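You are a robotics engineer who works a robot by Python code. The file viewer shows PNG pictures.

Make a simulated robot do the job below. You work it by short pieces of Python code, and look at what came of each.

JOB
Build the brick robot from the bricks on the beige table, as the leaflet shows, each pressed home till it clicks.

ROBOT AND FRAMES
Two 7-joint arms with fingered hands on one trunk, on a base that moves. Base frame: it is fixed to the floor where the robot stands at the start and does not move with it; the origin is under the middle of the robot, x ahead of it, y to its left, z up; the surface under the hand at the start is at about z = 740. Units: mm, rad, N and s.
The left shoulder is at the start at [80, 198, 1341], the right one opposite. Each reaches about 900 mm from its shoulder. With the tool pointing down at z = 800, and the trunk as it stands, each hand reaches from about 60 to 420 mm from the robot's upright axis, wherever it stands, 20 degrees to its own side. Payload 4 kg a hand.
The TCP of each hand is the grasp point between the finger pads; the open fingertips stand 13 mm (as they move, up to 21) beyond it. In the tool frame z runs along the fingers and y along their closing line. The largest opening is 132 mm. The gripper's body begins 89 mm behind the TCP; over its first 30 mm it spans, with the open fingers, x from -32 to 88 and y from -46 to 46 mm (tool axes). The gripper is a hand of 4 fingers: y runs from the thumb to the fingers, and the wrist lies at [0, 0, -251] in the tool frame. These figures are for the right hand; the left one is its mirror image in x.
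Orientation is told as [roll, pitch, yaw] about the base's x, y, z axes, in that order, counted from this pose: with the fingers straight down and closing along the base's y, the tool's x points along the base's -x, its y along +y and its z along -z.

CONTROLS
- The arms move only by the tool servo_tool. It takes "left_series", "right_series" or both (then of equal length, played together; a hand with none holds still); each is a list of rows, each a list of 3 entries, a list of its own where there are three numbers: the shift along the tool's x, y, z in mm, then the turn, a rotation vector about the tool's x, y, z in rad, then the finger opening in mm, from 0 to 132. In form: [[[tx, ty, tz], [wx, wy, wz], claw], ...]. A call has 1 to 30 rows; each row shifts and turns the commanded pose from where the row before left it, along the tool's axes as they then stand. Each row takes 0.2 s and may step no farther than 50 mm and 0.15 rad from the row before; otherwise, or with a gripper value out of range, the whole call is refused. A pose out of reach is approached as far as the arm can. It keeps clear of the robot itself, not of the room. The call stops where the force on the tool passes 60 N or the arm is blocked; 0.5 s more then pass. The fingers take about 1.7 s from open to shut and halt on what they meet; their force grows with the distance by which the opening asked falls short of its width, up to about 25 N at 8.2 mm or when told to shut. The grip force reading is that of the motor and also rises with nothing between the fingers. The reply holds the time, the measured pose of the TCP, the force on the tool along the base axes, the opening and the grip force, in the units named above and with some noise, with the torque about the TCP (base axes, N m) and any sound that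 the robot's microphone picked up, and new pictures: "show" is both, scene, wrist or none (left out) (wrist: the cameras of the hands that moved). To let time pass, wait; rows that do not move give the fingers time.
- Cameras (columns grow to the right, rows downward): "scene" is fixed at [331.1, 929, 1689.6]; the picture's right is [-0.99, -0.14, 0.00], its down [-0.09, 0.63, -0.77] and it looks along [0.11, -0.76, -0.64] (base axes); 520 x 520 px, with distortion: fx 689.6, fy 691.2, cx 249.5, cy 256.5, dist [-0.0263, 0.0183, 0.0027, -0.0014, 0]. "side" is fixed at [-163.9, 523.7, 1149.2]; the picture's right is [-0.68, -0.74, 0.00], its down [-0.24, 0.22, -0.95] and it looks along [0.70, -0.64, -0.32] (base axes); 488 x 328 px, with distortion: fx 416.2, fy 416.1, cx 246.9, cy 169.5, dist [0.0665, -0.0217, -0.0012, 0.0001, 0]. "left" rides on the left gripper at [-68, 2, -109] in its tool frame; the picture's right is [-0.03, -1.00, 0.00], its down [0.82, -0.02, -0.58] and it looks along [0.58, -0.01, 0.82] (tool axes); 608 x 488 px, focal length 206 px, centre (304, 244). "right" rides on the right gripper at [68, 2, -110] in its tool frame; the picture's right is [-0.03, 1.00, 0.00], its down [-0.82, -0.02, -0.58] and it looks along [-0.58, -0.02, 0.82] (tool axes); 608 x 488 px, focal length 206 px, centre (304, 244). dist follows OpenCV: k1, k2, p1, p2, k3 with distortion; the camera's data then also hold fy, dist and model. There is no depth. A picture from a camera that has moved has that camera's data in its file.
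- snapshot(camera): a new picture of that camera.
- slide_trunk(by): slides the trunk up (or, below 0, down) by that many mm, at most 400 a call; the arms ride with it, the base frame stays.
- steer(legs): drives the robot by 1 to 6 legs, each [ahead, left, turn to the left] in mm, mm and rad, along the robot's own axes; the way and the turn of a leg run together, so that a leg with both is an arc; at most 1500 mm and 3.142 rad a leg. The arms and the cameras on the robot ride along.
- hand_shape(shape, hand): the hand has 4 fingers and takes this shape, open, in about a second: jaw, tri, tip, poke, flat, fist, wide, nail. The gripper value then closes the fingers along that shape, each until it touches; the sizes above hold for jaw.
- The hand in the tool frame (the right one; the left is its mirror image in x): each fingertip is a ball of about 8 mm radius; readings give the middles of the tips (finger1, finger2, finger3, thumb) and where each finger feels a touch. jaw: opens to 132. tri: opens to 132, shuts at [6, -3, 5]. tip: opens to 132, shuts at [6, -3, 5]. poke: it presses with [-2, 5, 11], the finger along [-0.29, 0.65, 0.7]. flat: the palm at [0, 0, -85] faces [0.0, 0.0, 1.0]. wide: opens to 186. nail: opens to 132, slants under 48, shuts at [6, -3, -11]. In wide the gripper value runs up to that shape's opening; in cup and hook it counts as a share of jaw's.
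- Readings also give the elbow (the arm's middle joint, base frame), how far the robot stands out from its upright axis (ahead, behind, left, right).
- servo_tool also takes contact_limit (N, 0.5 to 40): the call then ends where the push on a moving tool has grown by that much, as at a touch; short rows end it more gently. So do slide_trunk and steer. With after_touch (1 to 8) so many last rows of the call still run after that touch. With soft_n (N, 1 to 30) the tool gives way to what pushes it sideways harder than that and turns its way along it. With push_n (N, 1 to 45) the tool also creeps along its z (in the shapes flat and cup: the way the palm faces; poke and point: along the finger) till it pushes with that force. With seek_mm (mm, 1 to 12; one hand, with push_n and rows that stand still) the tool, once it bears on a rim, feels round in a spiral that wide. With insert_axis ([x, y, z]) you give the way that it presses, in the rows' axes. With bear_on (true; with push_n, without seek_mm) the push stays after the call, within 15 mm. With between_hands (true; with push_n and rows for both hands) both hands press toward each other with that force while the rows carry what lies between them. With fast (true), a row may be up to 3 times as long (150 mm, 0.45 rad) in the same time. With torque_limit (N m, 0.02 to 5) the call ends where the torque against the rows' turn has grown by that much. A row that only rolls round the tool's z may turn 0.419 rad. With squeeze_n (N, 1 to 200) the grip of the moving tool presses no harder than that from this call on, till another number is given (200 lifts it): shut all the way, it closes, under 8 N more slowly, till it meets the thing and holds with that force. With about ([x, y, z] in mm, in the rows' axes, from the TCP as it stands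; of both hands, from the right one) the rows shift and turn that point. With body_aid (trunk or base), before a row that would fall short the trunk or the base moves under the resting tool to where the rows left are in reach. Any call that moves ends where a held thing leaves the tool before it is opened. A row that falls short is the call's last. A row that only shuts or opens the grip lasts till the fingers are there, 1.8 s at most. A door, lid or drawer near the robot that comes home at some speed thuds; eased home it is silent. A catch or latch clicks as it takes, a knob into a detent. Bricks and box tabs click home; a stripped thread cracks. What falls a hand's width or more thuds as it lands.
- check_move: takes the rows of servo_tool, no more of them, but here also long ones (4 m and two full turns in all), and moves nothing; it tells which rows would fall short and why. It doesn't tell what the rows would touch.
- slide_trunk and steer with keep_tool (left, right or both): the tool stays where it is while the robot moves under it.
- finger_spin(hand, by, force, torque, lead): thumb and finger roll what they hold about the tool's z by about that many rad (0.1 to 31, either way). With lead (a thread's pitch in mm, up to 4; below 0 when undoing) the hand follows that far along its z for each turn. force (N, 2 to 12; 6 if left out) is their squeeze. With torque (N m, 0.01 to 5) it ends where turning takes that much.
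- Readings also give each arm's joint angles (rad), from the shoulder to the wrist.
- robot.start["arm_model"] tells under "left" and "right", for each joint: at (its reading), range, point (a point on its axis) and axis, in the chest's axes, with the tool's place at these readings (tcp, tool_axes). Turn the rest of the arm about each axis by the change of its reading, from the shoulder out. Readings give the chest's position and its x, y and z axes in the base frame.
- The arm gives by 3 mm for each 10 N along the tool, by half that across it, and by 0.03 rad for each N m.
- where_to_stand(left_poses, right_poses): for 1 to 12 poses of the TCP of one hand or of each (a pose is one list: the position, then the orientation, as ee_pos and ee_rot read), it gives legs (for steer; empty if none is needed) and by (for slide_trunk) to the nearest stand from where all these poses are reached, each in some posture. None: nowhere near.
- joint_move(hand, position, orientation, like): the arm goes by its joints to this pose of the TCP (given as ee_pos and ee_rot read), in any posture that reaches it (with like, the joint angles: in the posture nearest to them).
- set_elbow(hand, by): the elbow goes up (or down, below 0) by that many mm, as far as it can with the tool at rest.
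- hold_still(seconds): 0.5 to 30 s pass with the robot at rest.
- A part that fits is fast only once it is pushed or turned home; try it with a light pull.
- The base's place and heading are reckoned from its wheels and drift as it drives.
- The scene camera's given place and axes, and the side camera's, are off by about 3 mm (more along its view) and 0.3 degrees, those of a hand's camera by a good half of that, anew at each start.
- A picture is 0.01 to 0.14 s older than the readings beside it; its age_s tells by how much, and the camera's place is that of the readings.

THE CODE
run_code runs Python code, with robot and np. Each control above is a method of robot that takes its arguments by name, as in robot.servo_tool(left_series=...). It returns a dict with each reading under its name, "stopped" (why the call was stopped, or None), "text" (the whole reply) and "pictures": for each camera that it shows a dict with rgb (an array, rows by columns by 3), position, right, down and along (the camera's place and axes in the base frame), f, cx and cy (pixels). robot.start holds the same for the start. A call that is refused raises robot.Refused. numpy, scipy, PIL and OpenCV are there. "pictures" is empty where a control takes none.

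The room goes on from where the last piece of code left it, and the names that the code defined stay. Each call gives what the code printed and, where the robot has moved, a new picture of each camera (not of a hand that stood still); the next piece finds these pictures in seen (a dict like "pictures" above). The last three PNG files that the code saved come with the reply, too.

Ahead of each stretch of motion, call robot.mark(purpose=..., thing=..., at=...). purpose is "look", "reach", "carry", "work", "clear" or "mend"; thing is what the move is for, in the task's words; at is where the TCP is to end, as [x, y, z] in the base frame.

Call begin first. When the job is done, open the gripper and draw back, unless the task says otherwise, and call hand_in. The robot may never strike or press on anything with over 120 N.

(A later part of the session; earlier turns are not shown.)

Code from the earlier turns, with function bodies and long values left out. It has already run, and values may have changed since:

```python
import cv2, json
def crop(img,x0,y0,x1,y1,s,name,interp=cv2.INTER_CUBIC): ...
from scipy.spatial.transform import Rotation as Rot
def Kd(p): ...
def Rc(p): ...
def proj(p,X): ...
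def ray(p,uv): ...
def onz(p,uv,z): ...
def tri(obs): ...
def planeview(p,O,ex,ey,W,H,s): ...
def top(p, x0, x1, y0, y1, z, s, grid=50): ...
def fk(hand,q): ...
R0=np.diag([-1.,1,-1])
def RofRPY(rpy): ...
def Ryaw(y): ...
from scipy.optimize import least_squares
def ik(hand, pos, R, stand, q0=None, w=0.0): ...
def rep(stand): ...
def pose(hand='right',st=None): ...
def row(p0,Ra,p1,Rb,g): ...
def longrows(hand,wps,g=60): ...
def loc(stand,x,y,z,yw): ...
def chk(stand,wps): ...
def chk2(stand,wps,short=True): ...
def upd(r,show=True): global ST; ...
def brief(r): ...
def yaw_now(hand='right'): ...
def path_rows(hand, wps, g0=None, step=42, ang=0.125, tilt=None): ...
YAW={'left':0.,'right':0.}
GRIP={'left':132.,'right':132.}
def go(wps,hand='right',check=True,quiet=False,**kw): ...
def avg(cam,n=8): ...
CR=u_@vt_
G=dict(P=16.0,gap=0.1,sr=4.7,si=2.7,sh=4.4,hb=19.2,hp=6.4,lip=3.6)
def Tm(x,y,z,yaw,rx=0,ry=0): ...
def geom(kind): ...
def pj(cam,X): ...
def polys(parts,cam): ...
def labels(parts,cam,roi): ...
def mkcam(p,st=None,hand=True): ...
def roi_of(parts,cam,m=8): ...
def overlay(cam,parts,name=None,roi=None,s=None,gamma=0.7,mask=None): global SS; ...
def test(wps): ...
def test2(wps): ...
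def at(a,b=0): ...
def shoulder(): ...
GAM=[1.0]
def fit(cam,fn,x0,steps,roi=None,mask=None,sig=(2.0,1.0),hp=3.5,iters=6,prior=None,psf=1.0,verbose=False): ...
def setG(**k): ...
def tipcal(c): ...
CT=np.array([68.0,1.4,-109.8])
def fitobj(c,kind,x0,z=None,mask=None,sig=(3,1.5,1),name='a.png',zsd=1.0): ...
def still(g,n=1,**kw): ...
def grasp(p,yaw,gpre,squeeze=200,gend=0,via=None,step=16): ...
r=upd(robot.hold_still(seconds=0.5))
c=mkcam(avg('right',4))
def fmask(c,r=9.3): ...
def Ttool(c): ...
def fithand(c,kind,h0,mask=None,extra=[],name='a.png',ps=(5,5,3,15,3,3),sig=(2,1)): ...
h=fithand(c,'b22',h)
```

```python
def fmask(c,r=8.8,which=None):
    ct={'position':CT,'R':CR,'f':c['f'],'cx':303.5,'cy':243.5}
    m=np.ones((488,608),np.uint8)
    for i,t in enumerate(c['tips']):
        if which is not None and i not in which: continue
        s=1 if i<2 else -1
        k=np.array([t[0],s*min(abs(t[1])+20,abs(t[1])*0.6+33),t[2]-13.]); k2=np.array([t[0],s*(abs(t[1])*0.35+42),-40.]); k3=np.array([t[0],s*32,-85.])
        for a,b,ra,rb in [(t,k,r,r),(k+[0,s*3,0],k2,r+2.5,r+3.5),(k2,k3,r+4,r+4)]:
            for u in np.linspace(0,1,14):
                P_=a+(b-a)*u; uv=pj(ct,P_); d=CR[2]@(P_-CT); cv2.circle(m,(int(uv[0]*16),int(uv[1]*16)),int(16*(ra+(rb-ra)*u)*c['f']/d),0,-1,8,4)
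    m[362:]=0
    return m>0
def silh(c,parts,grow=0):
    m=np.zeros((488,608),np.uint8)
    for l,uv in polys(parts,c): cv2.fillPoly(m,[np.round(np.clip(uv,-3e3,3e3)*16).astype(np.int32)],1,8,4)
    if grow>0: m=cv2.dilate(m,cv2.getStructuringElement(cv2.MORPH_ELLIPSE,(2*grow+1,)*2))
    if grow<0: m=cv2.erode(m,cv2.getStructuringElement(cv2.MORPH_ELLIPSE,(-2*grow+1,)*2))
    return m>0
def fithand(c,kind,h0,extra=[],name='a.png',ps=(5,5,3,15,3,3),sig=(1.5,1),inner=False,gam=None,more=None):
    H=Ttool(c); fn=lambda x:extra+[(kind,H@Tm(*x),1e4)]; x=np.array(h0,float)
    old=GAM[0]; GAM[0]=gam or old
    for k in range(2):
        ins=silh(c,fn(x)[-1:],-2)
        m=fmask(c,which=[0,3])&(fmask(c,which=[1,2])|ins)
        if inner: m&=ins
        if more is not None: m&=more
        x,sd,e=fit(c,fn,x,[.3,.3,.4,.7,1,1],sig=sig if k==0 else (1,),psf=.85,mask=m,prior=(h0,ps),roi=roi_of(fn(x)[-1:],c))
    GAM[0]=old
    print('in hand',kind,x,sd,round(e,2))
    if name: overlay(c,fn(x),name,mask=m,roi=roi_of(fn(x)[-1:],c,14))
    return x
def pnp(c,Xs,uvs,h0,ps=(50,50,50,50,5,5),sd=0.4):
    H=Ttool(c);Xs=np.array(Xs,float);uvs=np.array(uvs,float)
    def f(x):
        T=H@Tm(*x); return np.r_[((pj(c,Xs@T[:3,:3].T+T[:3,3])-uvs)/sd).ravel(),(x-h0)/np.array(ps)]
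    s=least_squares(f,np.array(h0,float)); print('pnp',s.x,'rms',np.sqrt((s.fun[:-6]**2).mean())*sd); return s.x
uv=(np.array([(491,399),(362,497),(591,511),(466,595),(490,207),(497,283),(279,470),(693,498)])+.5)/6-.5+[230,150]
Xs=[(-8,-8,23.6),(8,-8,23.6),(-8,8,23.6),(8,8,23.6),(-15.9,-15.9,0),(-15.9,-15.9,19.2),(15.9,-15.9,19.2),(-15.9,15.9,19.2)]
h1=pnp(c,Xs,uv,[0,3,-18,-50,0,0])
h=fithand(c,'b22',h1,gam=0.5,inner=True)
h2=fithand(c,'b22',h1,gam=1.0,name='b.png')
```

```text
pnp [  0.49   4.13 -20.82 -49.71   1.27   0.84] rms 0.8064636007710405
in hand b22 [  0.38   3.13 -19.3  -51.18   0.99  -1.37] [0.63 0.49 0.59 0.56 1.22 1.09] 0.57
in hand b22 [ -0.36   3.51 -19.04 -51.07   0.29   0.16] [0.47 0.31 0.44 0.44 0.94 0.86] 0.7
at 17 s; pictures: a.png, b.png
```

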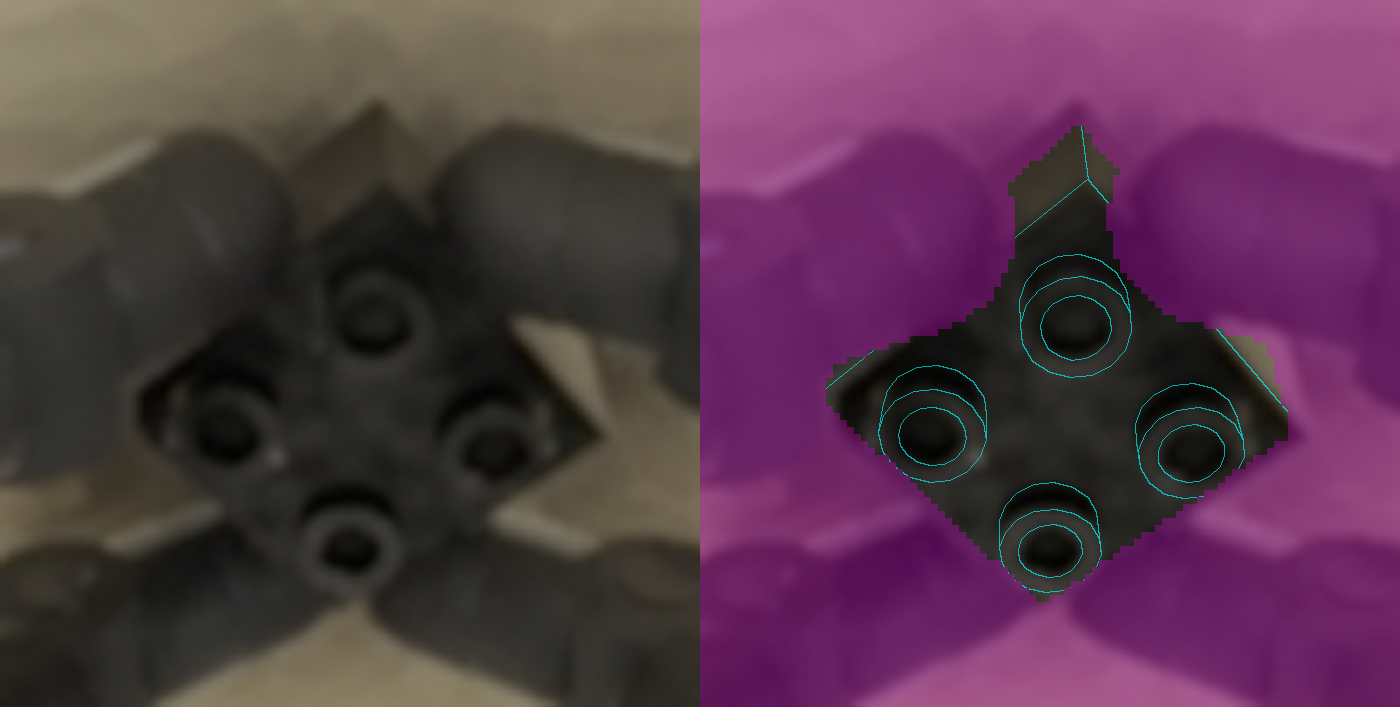

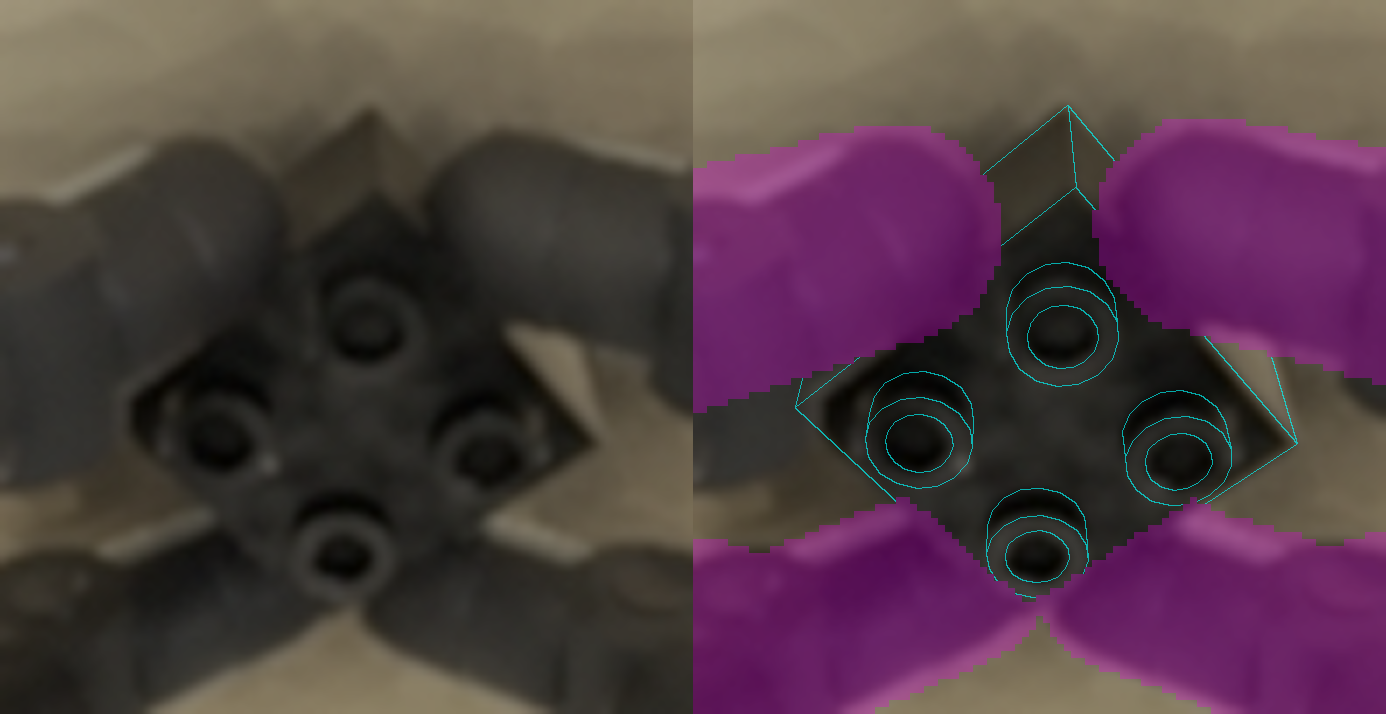

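```python
G['hp']=6.4
ASM=[('green',np.eye(4))]
GP=np.array([498.0,-395.8,738.0,-64.1])
def asm(x):
    T=Tm(*x); return [(k,T@L) for k,L in ASM]
def hand_for(L,h,up=0,gp=None):
    gp=GP if gp is None else gp
    Tt=Tm(*gp[:4])@L; Tt[2,3]+=up
    H=Tt@np.linalg.inv(Tm(*h)); e=Rot.from_matrix(H[:3,:3]).as_euler('xyz')
    return H[:3,3],np.rad2deg(e[2]),e[:2]
def fitasm(c,held=None,x0=None,sig=(2.5,1.5,1),name='a.png',tilt=False,zsd=1.5,gam=None,more=None):
    x0=np.array(GP if x0 is None else x0,float)[:4]
    m=fmask(c,10.5)
    if held is not None: m&=~silh(c,[held],3)
    if more is not None: m&=more
    old=GAM[0]; GAM[0]=gam or old
    x0=np.r_[x0,0,0]
    x,sd,e=fit(c,asm,x0,[.3,.3,.4,.3,.4,.4],sig=sig,psf=.85,mask=m,prior=(x0,[20,20,zsd,20]+([5,5] if tilt else [.2,.2])))
    GAM[0]=old
    print('asm',x,sd,round(e,2))
    if name: overlay(c,asm(x)+([held] if held is not None else []),name,mask=fmask(c))
    return x
def relto(x,L,Theld):
    E=np.linalg.inv(Tm(*x)@L)@Theld
    print('held rel. to its seat: xyz',E[:3,3],'rpy deg',np.rad2deg(Rot.from_matrix(E[:3,:3]).as_euler('xyz'))); return E
h=np.array([0,3.4,-19.2,-51.1,0,0])
L=Tm(32,0,6.4,0)
p,yw,tl=hand_for(L,h,11); print(p,yw)
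robot.mark(purpose='carry',thing='first black 2x2 brick, onto the green plate',at=[float(v) for v in hand_for(L,h)[0]])
r=go([(444,-202,782,13,0),(500,-250,798,6,0),(520,-350,796,-6,0),(p[0]+1,p[1]+6,p[2]+6,yw,0),(*p,yw,0)],step=34)
c=mkcam(avg('right',4))
h=fithand(c,'b22',h,gam=1.0,name='b.png',ps=(3,3,2,10,2,2))
held=('b22',Ttool(c)@Tm(*h),1e4)
x=fitasm(c,held); E=relto(x,L,held[1])
```

```text
[ 511.21 -427.9   774.6 ] -12.999999999999986
time_s: 20.0
right_ee_pos: [511.7, -429.3, 774.5]
right_ee_rot: [0.001, 0.0, -0.229]
right_contact_force: [-0.2, -0.6, 0.7]
right_moment: [0.01, 0.0, 0.01]
right_gripper_width: 19.1
right_gripper_force: 25.2
right_fingertips: [[18.0, 16.6, 3.2], [-17.7, 9.9, 0.7], [-18.7, -5.7, 3.1], [18.9, -9.2, 0.6]]
right_touch: [[15.0, 13.5, 4.5], [-13.9, 7.3, 2.9], [-15.3, -3.3, 3.1], [15.2, -6.0, 0.7]]
right_joint angles: [0.682, -0.438, 0.693, 1.511, 2.365, 2.203, 0.44]
right joints allow a turn about the tool's z of: [2.618, -3.491]
trunk travel left (down, up): [-717.0, 123.0]
robot x, y, heading: [150.3, -69.3, 0.104]
stops so far: 1
in hand b22 [ -0.06   3.17 -19.25 -50.24   0.41  -0.61] [0.72 0.35 0.78 0.78 1.07 1.09] 0.86
asm [ 498.62 -396.21  740.34  -64.35    0.68   -0.1 ] [0.04 0.05 0.12 0.04 0.1  0.1 ] 0.61
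held rel. to its seat: xyz [ 0.99 -0.41  8.46] rpy deg [-0.23 -0.45  0.99]
at 20 s; pictures: scene, right, side, b.png, a.png
```

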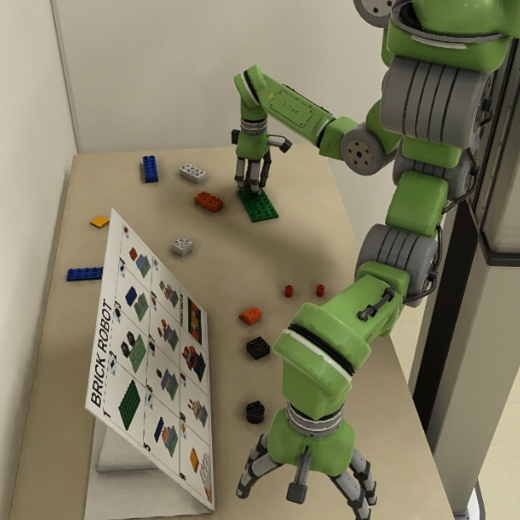

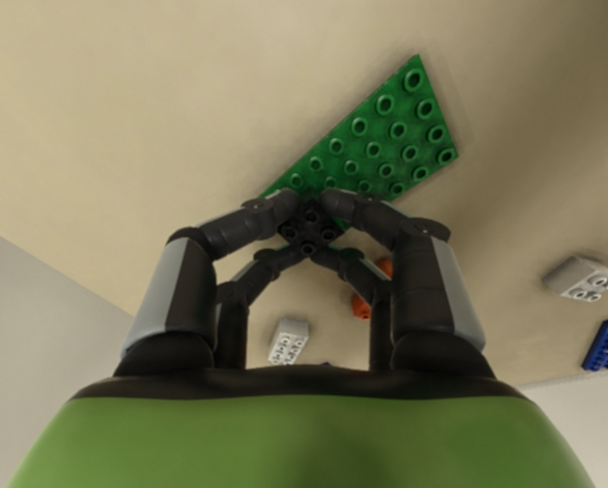

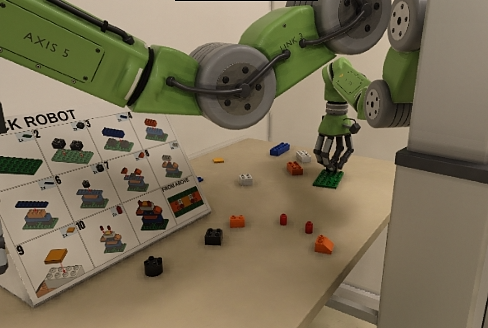

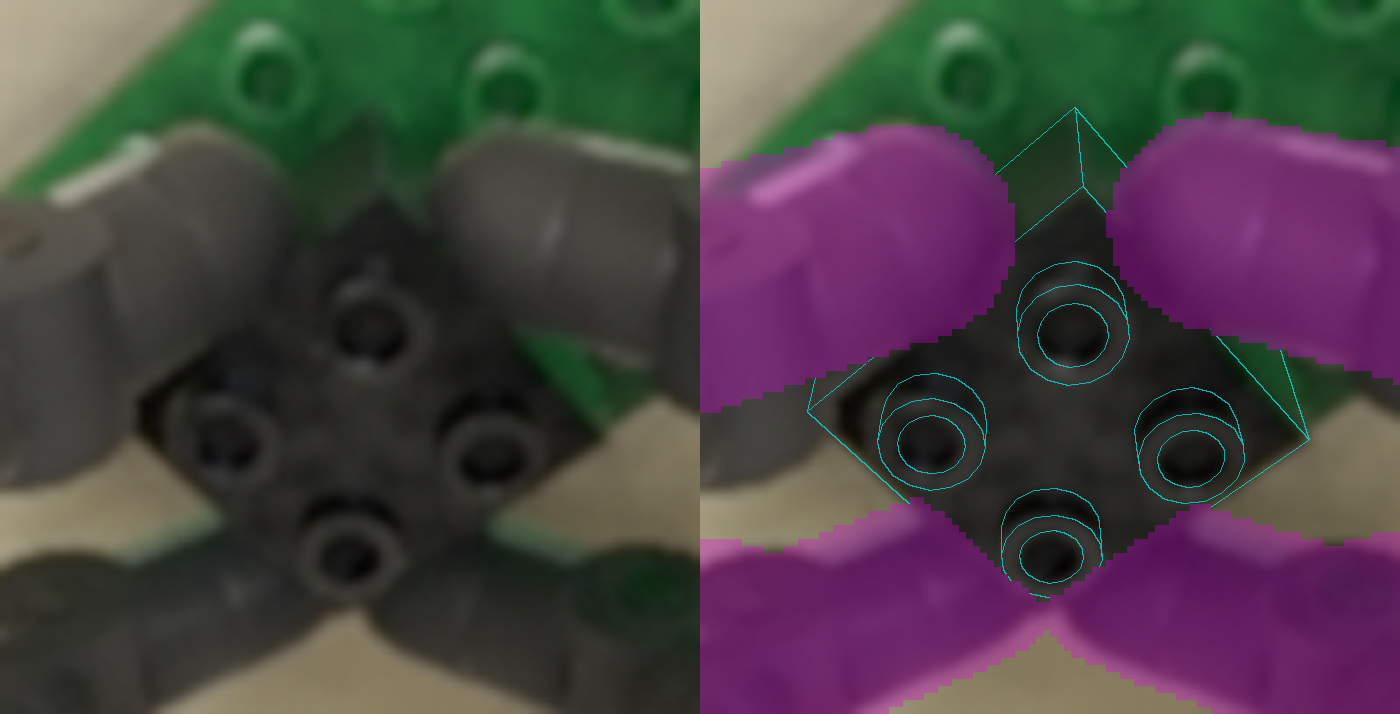

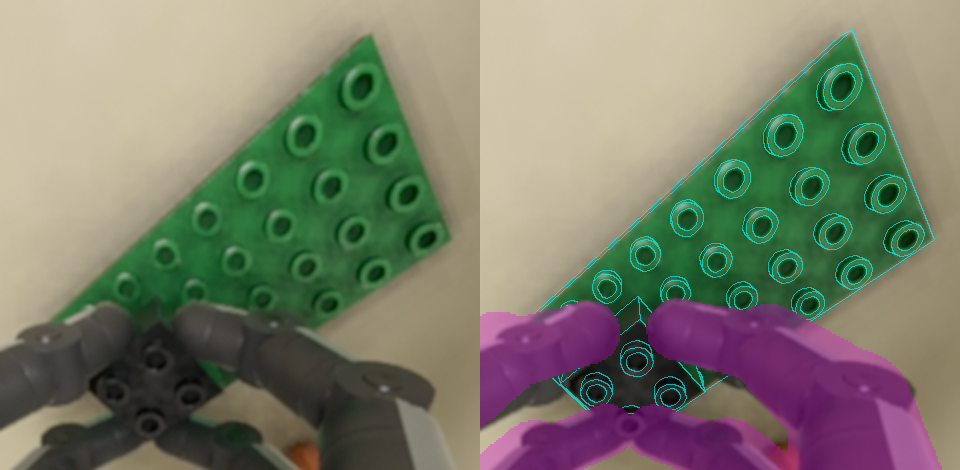

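```python
def seat_rows(c,x,L,h,up,n=2,level=True):
    # rows (tool frame) that bring the held brick over its seat, 'up' above it
    Ts=Tm(*x)@L@Tm(0,0,up,0); H=Ts@np.linalg.inv(Tm(*h)); R1=H[:3,:3]@R0; p1=H[:3,3]
    if level:
        yw=Rot.from_matrix(H[:3,:3]).as_euler('xyz')[2]; e=Rot.from_matrix(c['Rt']@R0).as_euler('xyz'); Hr=Rot.from_euler('xyz',[e[0],e[1],yw]).as_matrix()
        R1=Hr@R0; p1=Ts[:3,3]-Hr@np.array(h[:3])
    rw=row(c['tcp'],c['Rt'],p1,R1,GRIP['right']); print('correction',np.round(rw[0],2),np.rad2deg(rw[1]).round(2))
    YAW['right']-=np.rad2deg(rw[1][2])
    return [[[v/n for v in rw[0]],[v/n for v in rw[1]],GRIP['right']]]*n
h[3]=-50.6
rows=seat_rows(c,x,L,h,6.0)+[[[0,0,1.5],[0,0,0],0]]*4
robot.mark(purpose='work',thing='first black 2x2 brick, press onto the plate',at=[float(v) for v in hand_for(L,h,gp=x)[0]])
r=upd(robot.servo_tool(right_series=rows,contact_limit=3))
c=mkcam(avg('right',4))
h=fithand(c,'b22',h,gam=1.0,name='b.png',ps=(3,3,2,10,2,2))
held=('b22',Ttool(c)@Tm(*h),1e4)
x=fitasm(c,held,x); E=relto(x,L,held[1])
```

```text
correction [0.31 1.04 2.46] [ 0.   -0.    0.63]
time_s: 21.9
right_ee_pos: [512.0, -427.3, 766.7]
right_ee_rot: [-0.003, -0.002, -0.239]
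right_contact_force: [-0.4, -1.5, 1.6]
right_moment: [0.01, -0.03, 0.0]
right_gripper_width: 18.2
right_gripper_force: 25.0
right_fingertips: [[18.0, 16.6, 3.2], [-17.7, 9.9, 0.7], [-18.7, -5.7, 3.1], [18.6, -9.8, 1.3]]
right_touch: [[14.7, 13.5, 3.7], [-14.1, 7.2, 4.4], [-14.4, -3.2, 4.7], [15.4, -6.4, 1.9]]
right_joint angles: [0.674, -0.429, 0.668, 1.508, 2.382, 2.169, 0.475]
right joints allow a turn about the tool's z of: [2.618, -3.491]
trunk travel left (down, up): [-717.0, 123.0]
robot x, y, heading: [150.3, -69.3, 0.104]
stops so far: 1
stopped in row 6 (right hand): the force on the tool changed by as much as was asked; the commanded pose now lies on the row's line, as far along as the tool got
in hand b22 [ -0.84   2.9  -17.82 -50.8    1.34  -0.85] [0.78 0.51 0.87 0.84 1.24 1.26] 0.9
asm [ 498.68 -396.28  739.81  -64.4     0.7    -0.09] [0.04 0.04 0.09 0.04 0.09 0.08] 0.62
held rel. to its seat: xyz [-0.96 -0.1   2.61] rpy deg [ 0.61 -0.97 -0.09]
at 22 s; pictures: scene, right, side, b.png, a.png
```

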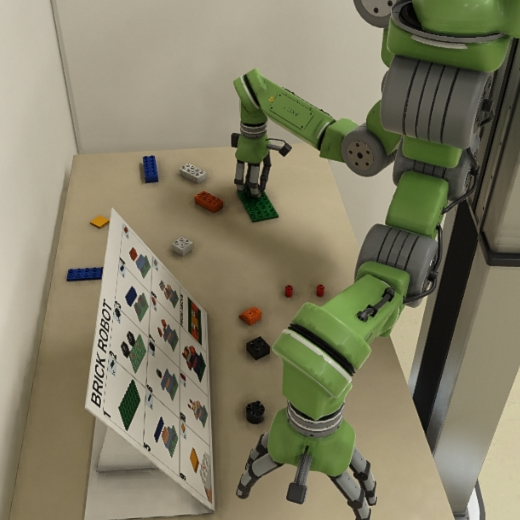

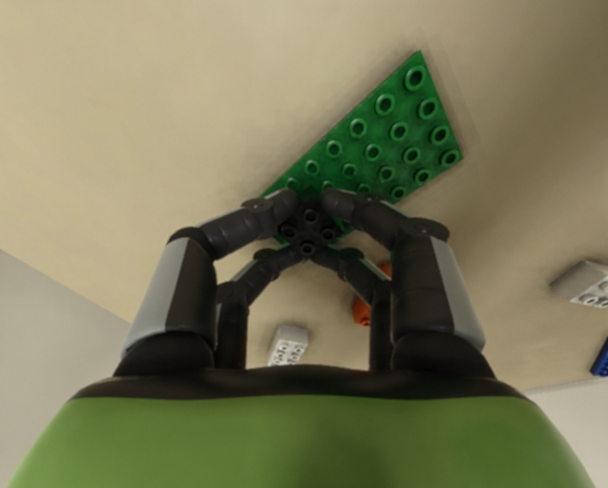

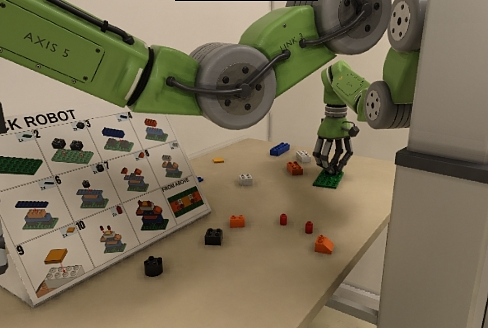

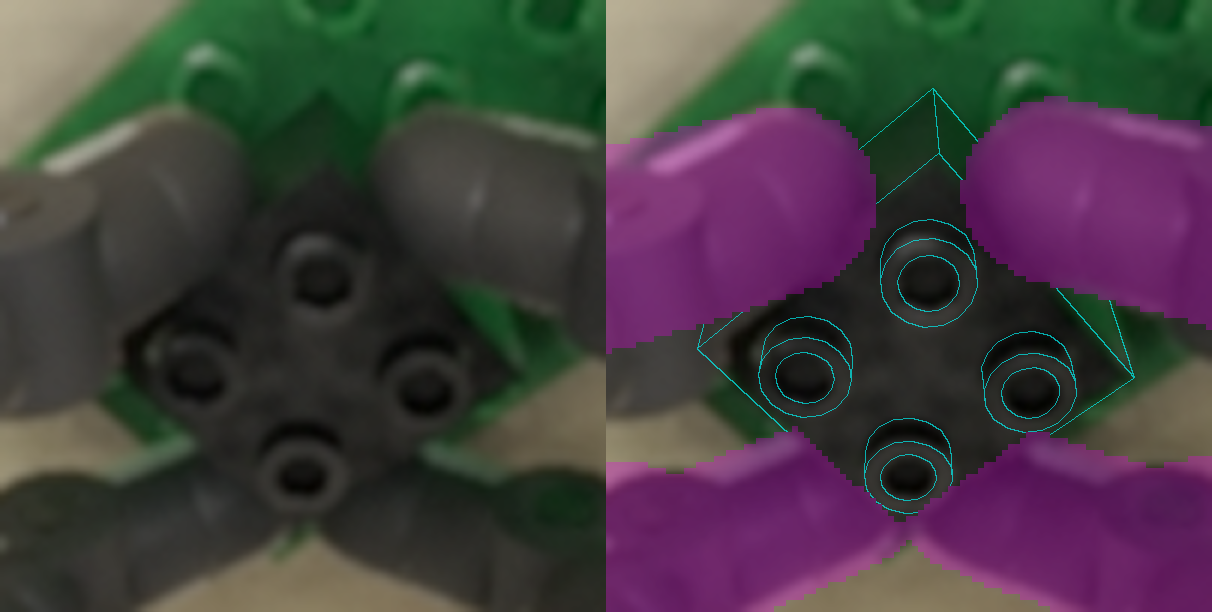

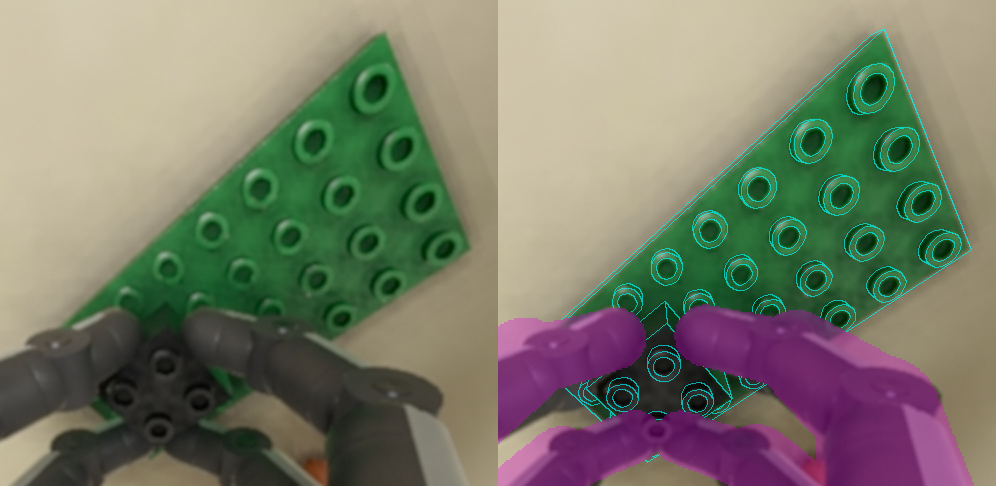

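```python
r=still(0,3,push_n=20)
c=mkcam(avg('right',4))
h=fithand(c,'b22',h,gam=1.0,name='b.png',ps=(3,3,2,10,2,2))
held=('b22',Ttool(c)@Tm(*h),1e4)
x=fitasm(c,held,x); E=relto(x,L,held[1])
```

```text
time_s: 22.9
right_ee_pos: [511.7, -426.1, 765.0]
right_ee_rot: [0.0, -0.007, -0.238]
right_contact_force: [-3.2, 1.6, 17.7]
right_mean force: [-2.3, 0.24, 12.8]
right_moment: [0.08, -0.03, 0.05]
right_gripper_width: 18.3
right_gripper_force: 24.7
right_fingertips: [[18.0, 16.6, 3.2], [-17.7, 9.9, 0.7], [-18.7, -5.7, 3.1], [18.6, -9.8, 1.3]]
right_touch: [[15.3, 13.3, 5.5], [-14.3, 6.9, 4.8], [-15.2, -3.2, 4.8], [14.2, -6.4, 1.1]]
right_joint angles: [0.677, -0.426, 0.66, 1.51, 2.395, 2.154, 0.483]
right joints allow a turn about the tool's z of: [2.443, -3.491]
trunk travel left (down, up): [-717.0, 123.0]
robot x, y, heading: [150.3, -69.3, 0.104]
stops so far: 1
in hand b22 [ -1.03   2.97 -16.87 -50.85   1.56  -0.69] [0.72 0.51 0.84 0.84 1.23 1.28] 0.9
asm [ 498.24 -395.17  738.97  -64.32    0.64    0.08] [0.03 0.04 0.09 0.04 0.08 0.09] 0.62
held rel. to its seat: xyz [-1.18  0.01  2.79] rpy deg [ 1.23 -1.03 -0.17]
at 23 s; pictures: scene, side, b.png, a.png
```

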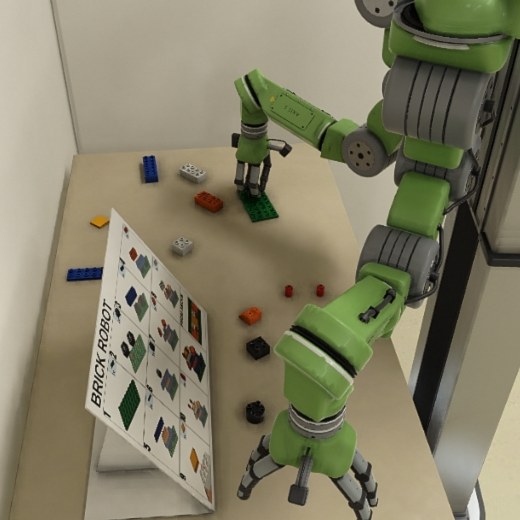

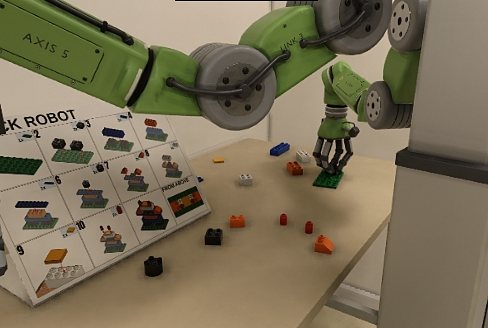

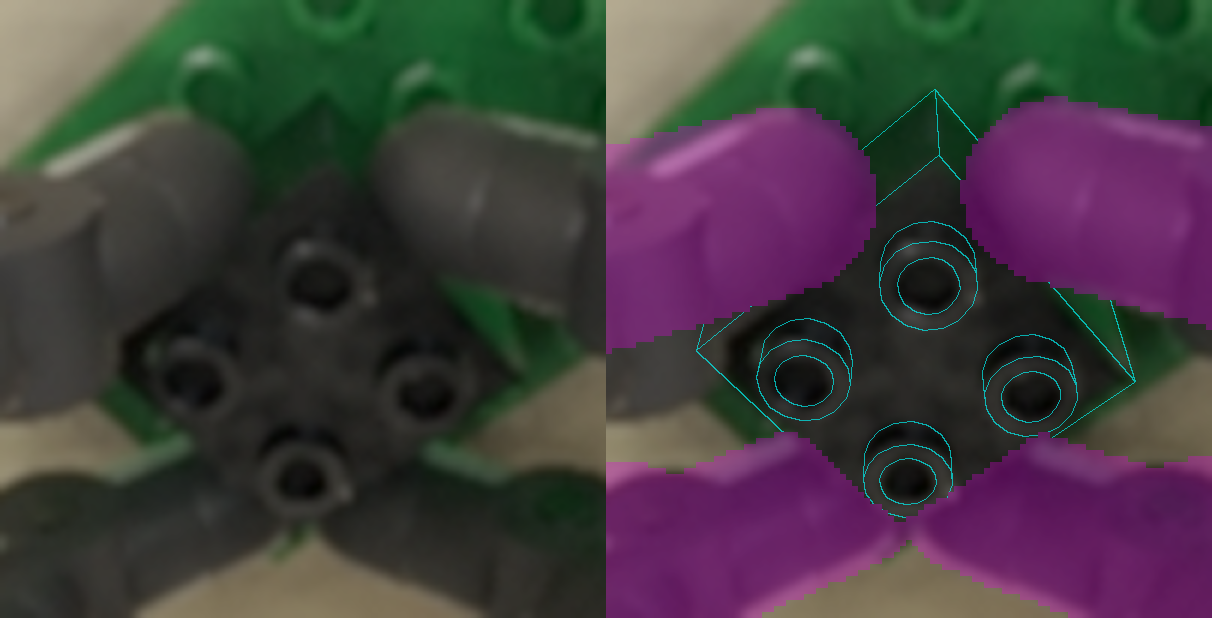

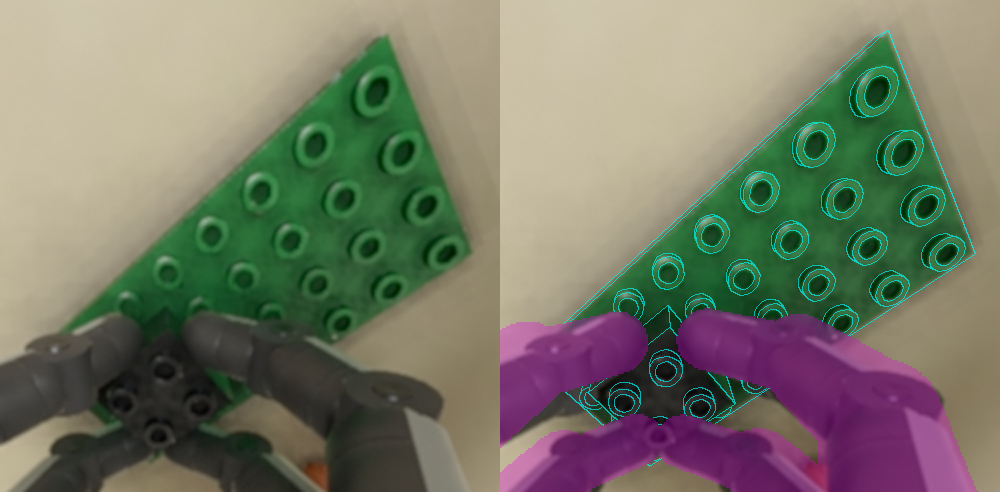

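```python
print([k for k in r.keys() if not k.startswith(('left','right'))])
r=still(0,4,push_n=32)
c=mkcam(avg('right',4))
h=fithand(c,'b22',h,gam=1.0,name='b.png',ps=(3,3,2,10,2,2))
held=('b22',Ttool(c)@Tm(*h),1e4)
x=fitasm(c,held,x,name=None); E=relto(x,L,held[1])
```

```text
['stopped', 'text', 'time_s', 'trunk travel left (down, up)', 'robot x, y, heading', 'stands out', 'chest position', 'chest axes', 'stops so far', 'pictures']
time_s: 23.9
right_ee_pos: [512.5, -427.6, 765.1]
right_ee_rot: [-0.002, -0.014, -0.235]
right_contact_force: [-6.2, 1.0, 33.5]
right_mean force: [-5.39, 0.59, 28.27]
right_moment: [0.18, 0.0, 0.08]
right_gripper_width: 18.6
right_gripper_force: 24.9
right_fingertips: [[18.0, 16.6, 3.2], [-17.7, 9.9, 0.7], [-18.7, -5.7, 3.1], [20.0, -9.3, 1.3]]
right_touch: [[15.0, 12.1, 6.0], [-14.0, 7.2, 4.0], [-15.7, -3.4, 5.8], [16.3, -6.0, 1.0]]
right_joint angles: [0.679, -0.419, 0.653, 1.504, 2.403, 2.143, 0.485]
right joints allow a turn about the tool's z of: [2.443, -3.665]
trunk travel left (down, up): [-717.0, 123.0]
robot x, y, heading: [150.3, -69.3, 0.104]
stops so far: 1
in hand b22 [ -1.59   3.08 -15.79 -50.71   1.56   0.04] [0.77 0.52 0.86 0.87 1.29 1.26] 0.91
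asm [ 498.96 -396.7   739.49  -64.23    0.63   -0.02] [0.03 0.04 0.08 0.04 0.09 0.08] 0.63
held rel. to its seat: xyz [-1.51 -0.27  3.39] rpy deg [ 1.48 -0.53  0.06]
at 24 s; pictures: scene, side, b.png
```

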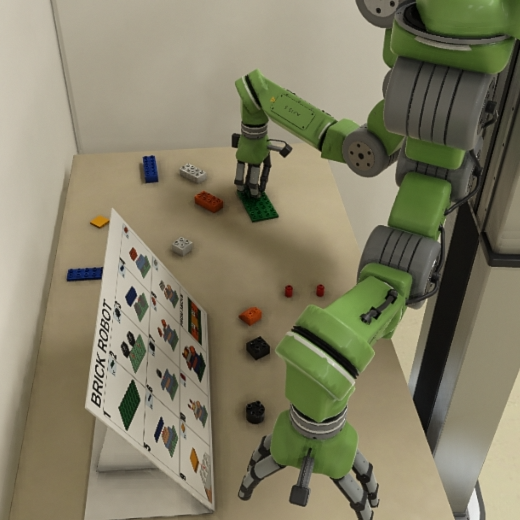

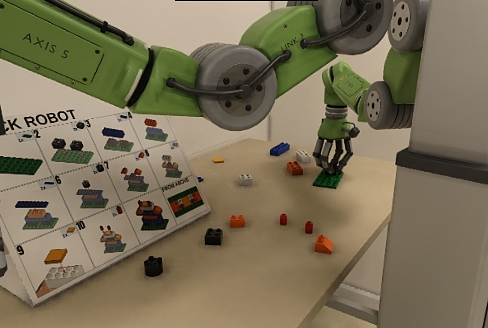

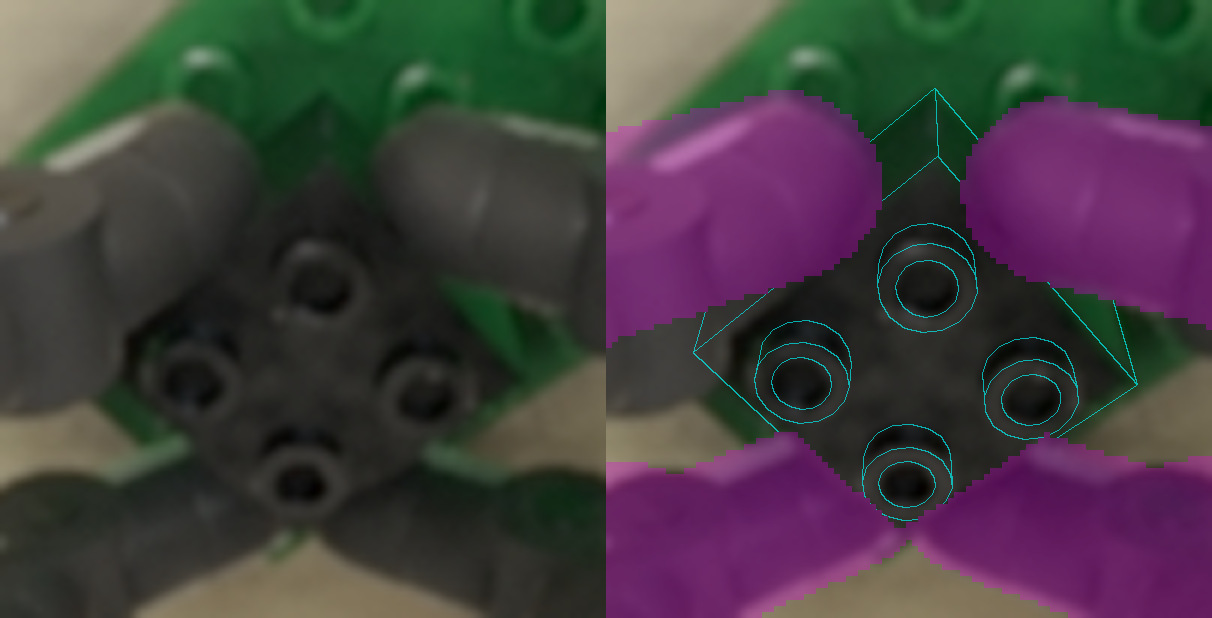

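```python
def tool_vec(c,x,d):  # plate-frame vector -> tool frame
    return c['Rt'].T@(Tm(*x)[:3,:3]@np.array(d,float))
d=tool_vec(c,x,[1.5,0.35,0]); print(d)
r=upd(robot.servo_tool(right_series=[[[0,0,-2.5],[0,0,0],0],[[float(d[0]),float(d[1]),0],[0,0,0],0]]))
c=mkcam(avg('right',4))
h=fithand(c,'b22',h,gam=1.0,name='b.png',ps=(3,3,2,10,2,2))
held=('b22',Ttool(c)@Tm(*h),1e4)
x=fitasm(c,held,x,name=None); E=relto(x,L,held[1])
```

```text
[-1.22 -0.94  0.01]
time_s: 24.5
right_ee_pos: [511.6, -426.7, 765.3]
right_ee_rot: [0.001, -0.011, -0.235]
right_contact_force: [-5.7, 2.9, 25.9]
right_moment: [0.13, 0.0, 0.01]
right_gripper_width: 18.2
right_gripper_force: 25.2
right_fingertips: [[18.0, 16.6, 3.2], [-17.7, 9.9, 0.7], [-18.7, -5.7, 3.1], [20.0, -9.3, 1.3]]
right_touch: [[15.4, 13.1, 6.1], [-14.7, 7.3, 5.4], [-15.6, -2.5, 6.0], [15.3, -6.4, 1.6]]
right_joint angles: [0.681, -0.415, 0.653, 1.501, 2.4, 2.149, 0.482]
right joints allow a turn about the tool's z of: [2.443, -3.491]
trunk travel left (down, up): [-718.0, 122.0]
robot x, y, heading: [150.4, -69.3, 0.104]
stops so far: 1
in hand b22 [ -1.73   3.23 -15.81 -50.66   1.6    0.29] [0.72 0.51 0.92 0.81 1.18 1.19] 0.91
asm [ 497.31 -395.5   739.85  -64.23    0.62    0.02] [0.04 0.04 0.1  0.04 0.09 0.08] 0.64
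held rel. to its seat: xyz [-1.19  0.26  3.24] rpy deg [ 1.5  -0.09  0.11]
at 25 s; pictures: scene, side, b.png
```

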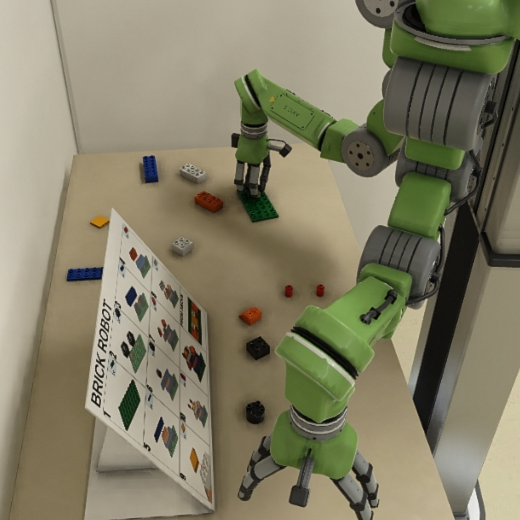

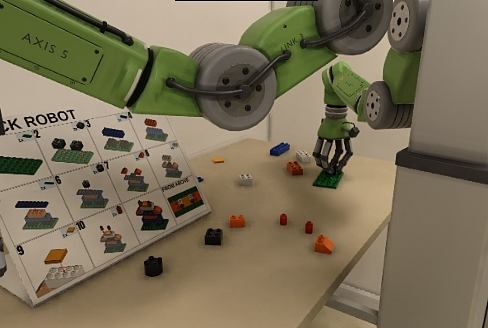

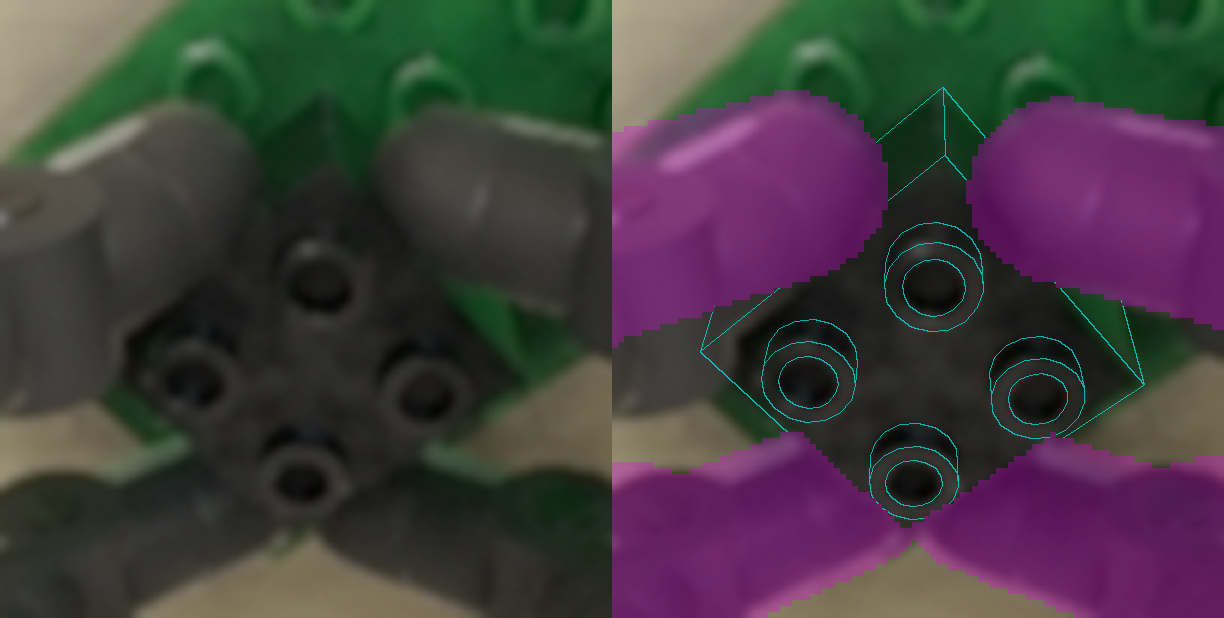

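```python
r=upd(robot.servo_tool(right_series=[[[0,0,-6],[0,0,0],0]]),False); print(r['right_contact_force'],r['right_ee_pos'])
r=still(0,2,push_n=30,seek_mm=3)
c=mkcam(avg('right',4))
h=fithand(c,'b22',h,gam=1.0,name='b.png',ps=(3,3,2,10,2,2))
held=('b22',Ttool(c)@Tm(*h),1e4)
x=fitasm(c,held,x,name=None); E=relto(x,L,held[1])
```

```text
[-1.0, 2.3, 12.9] [511.7, -426.8, 765.5]
time_s: 41.8
right_ee_pos: [516.9, -429.7, 762.1]
right_ee_rot: [-0.009, 0.015, -0.236]
right_contact_force: [1.1, -0.2, 3.4]
right_mean force: [-0.56, 0.19, 5.94]
right_moment: [-0.02, -0.13, 0.03]
right_gripper_width: 18.1
right_gripper_force: 24.9
right_fingertips: [[18.0, 16.6, 3.2], [-17.7, 9.9, 0.7], [-18.7, -5.7, 3.1], [20.0, -9.3, 1.3]]
right_touch: [[14.6, 13.2, 3.7], [-13.7, 6.6, 5.2], [-15.0, -2.8, 5.9], [15.7, -6.4, 1.9]]
right_joint angles: [0.663, -0.387, 0.648, 1.475, 2.367, 2.176, 0.482]
right joints allow a turn about the tool's z of: [2.618, -3.665]
the right tool went since the first touch: [4.6, -2.0, -3.4]
trunk travel left (down, up): [-718.0, 122.0]
robot x, y, heading: [150.3, -69.3, 0.104]
stops so far: 1
in hand b22 [ -1.95   2.88 -16.16 -50.45   1.41  -0.56] [0.73 0.54 0.89 0.89 1.27 1.24] 0.91
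asm [ 499.21 -397.    738.34  -63.18    0.43    0.04] [0.06 0.07 0.17 0.08 0.15 0.14] 0.87
held rel. to its seat: xyz [1.65 1.19 1.22] rpy deg [-0.01 -0.46 -0.78]
at 42 s; pictures: scene, right, side, b.png
```

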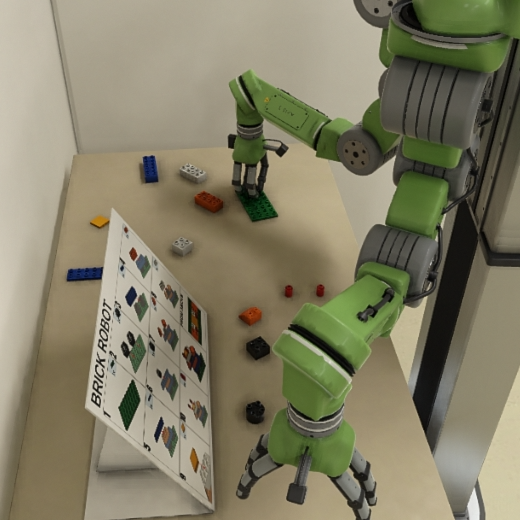

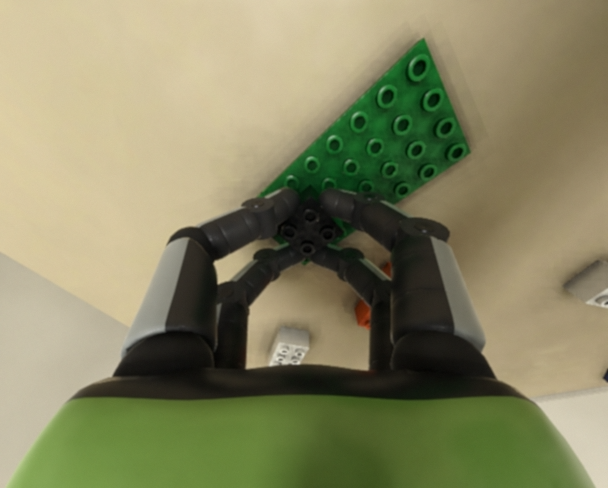

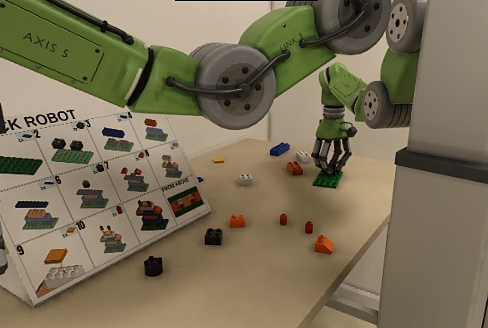

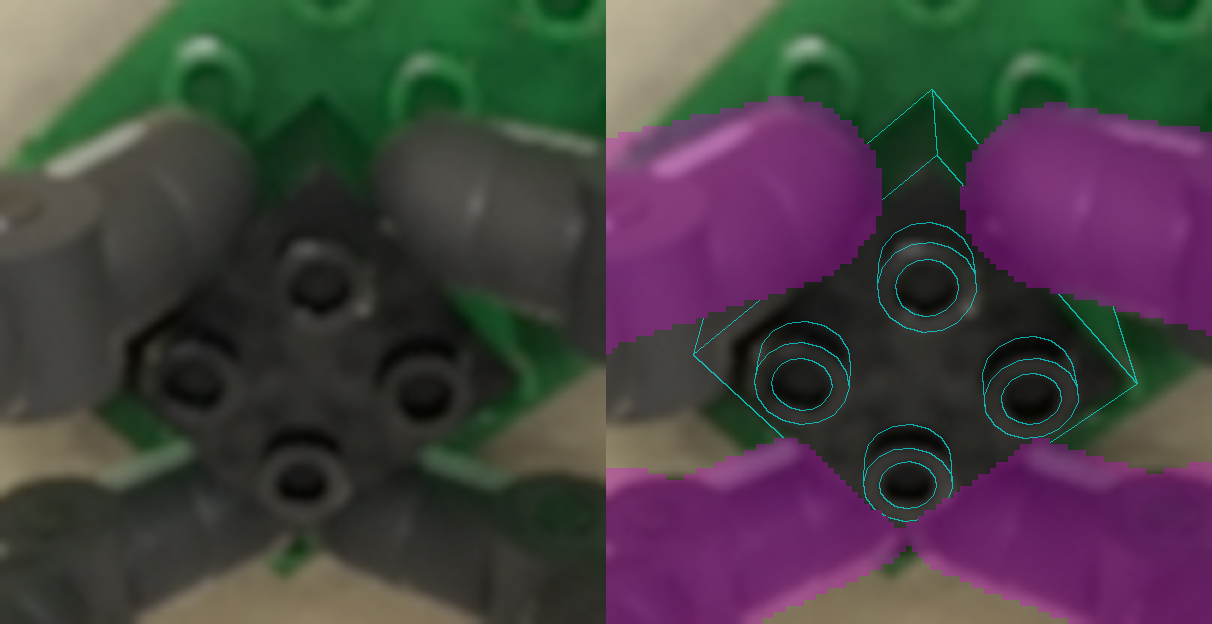

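```python
print(r['text'])
x=fitasm(c,held,[x[0]+2,x[1],739.5,-64],sig=(4,2.5,1.5,1)); x=fitasm(c,held,x); E=relto(x,L,held[1])
```

```text
time_s: 41.8
left_ee_pos: [323.2, 465.4, 940.1]
left_ee_rot: [0.0, -0.002, 1.409]
left_contact_force: [-1.1, 0.8, -0.3]
left_mean force: [0.04, -0.07, -0.01]
left_moment: [0.01, -0.01, 0.04]
left_gripper_width: 132.0
left_gripper_force: 0.1
left_shape: jaw
left_fingertips: [[-17.8, 73.5, 5.1], [17.9, 73.5, 4.6], [17.9, -73.6, 5.3], [-17.7, -73.3, 5.2]]
left_joint angles: [1.141, -0.557, 1.417, 1.194, 1.876, 2.829, -2.667]
left_elbow: [230.6, 195.3, 1082.4]
right_ee_pos: [516.9, -429.7, 762.1]
right_ee_rot: [-0.009, 0.015, -0.236]
right_contact_force: [1.1, -0.2, 3.4]
right_mean force: [-0.56, 0.19, 5.94]
right_moment: [-0.02, -0.13, 0.03]
right_gripper_width: 18.1
right_gripper_force: 24.9
right_shape: tri
right_fingertips: [[18.0, 16.6, 3.2], [-17.7, 9.9, 0.7], [-18.7, -5.7, 3.1], [20.0, -9.3, 1.3]]
right_touch: [[14.6, 13.2, 3.7], [-13.7, 6.6, 5.2], [-15.0, -2.8, 5.9], [15.7, -6.4, 1.9]]
right_joint angles: [0.663, -0.387, 0.648, 1.475, 2.367, 2.176, 0.482]
right_elbow: [260.5, -263.3, 999.9]
right joints allow a turn about the tool's z of: [2.618, -3.665]
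the right tool went since the first touch: [4.6, -2.0, -3.4]
trunk travel left (down, up): [-718.0, 122.0]
robot x, y, heading: [150.3, -69.3, 0.104]
stands out: [385.0, 275.0, 611.0, 452.0]
chest position: [150.5, -68.0, 1308.0]
chest axes: [[0.995, 0.0999, -0.0007], [-0.0999, 0.995, -0.0007], [0.0006, 0.0008, 1.0]]
stops so far: 1
asm [ 500.26 -397.98  739.61  -63.28    0.66   -0.07] [0.03 0.03 0.08 0.04 0.08 0.08] 0.62
asm [ 500.26 -397.99  739.64  -63.28    0.67   -0.08] [0.03 0.03 0.08 0.04 0.08 0.08] 0.62
held rel. to its seat: xyz [ 0.31  0.77 -0.14] rpy deg [-0.24 -0.34 -0.68]
at 42 s; pictures: a.png
```

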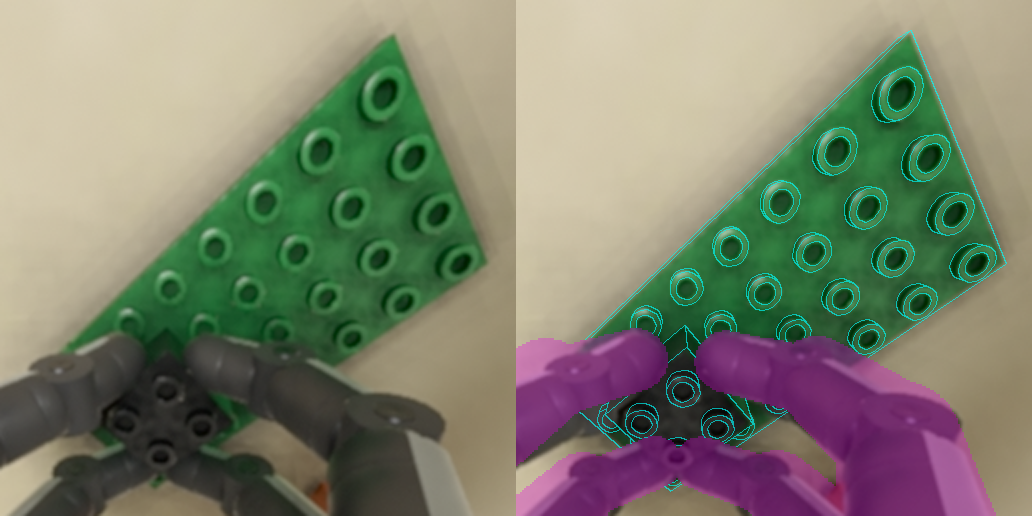

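```python
r=still(0,4,push_n=25)
c=mkcam(avg('right',4))
h=fithand(c,'b22',h,gam=1.0,name='b.png',ps=(3,3,2,10,2,2))
held=('b22',Ttool(c)@Tm(*h),1e4)
x=fitasm(c,held,x,name=None); E=relto(x,L,held[1])
```

```text
time_s: 42.8
right_ee_pos: [516.9, -429.6, 761.6]
right_ee_rot: [-0.01, 0.011, -0.239]
right_contact_force: [-3.9, 1.0, 24.5]
right_mean force: [-2.67, 0.87, 18.57]
right_moment: [0.13, 0.03, 0.04]
right_gripper_width: 18.4
right_gripper_force: 24.8
right_fingertips: [[18.0, 16.6, 3.2], [-17.7, 9.9, 0.7], [-18.7, -5.7, 3.1], [20.0, -9.3, 1.3]]
right_touch: [[16.6, 13.0, 6.1], [-13.8, 7.2, 4.9], [-15.1, -2.1, 6.4], [14.8, -5.9, 1.0]]
right_joint angles: [0.665, -0.379, 0.639, 1.471, 2.377, 2.164, 0.489]
right joints allow a turn about the tool's z of: [2.443, -3.665]
trunk travel left (down, up): [-718.0, 122.0]
robot x, y, heading: [150.3, -69.3, 0.104]
stops so far: 1
in hand b22 [ -1.61   2.89 -16.1  -49.62   1.98  -0.32] [0.73 0.52 0.81 0.83 1.21 1.21] 0.89
asm [ 500.34 -397.94  739.5   -63.53    0.61    0.  ] [0.03 0.03 0.08 0.04 0.08 0.08] 0.62
held rel. to its seat: xyz [ 0.49  1.18 -0.43] rpy deg [ 0.52 -0.35  0.22]
at 43 s; pictures: scene, side, b.png
```

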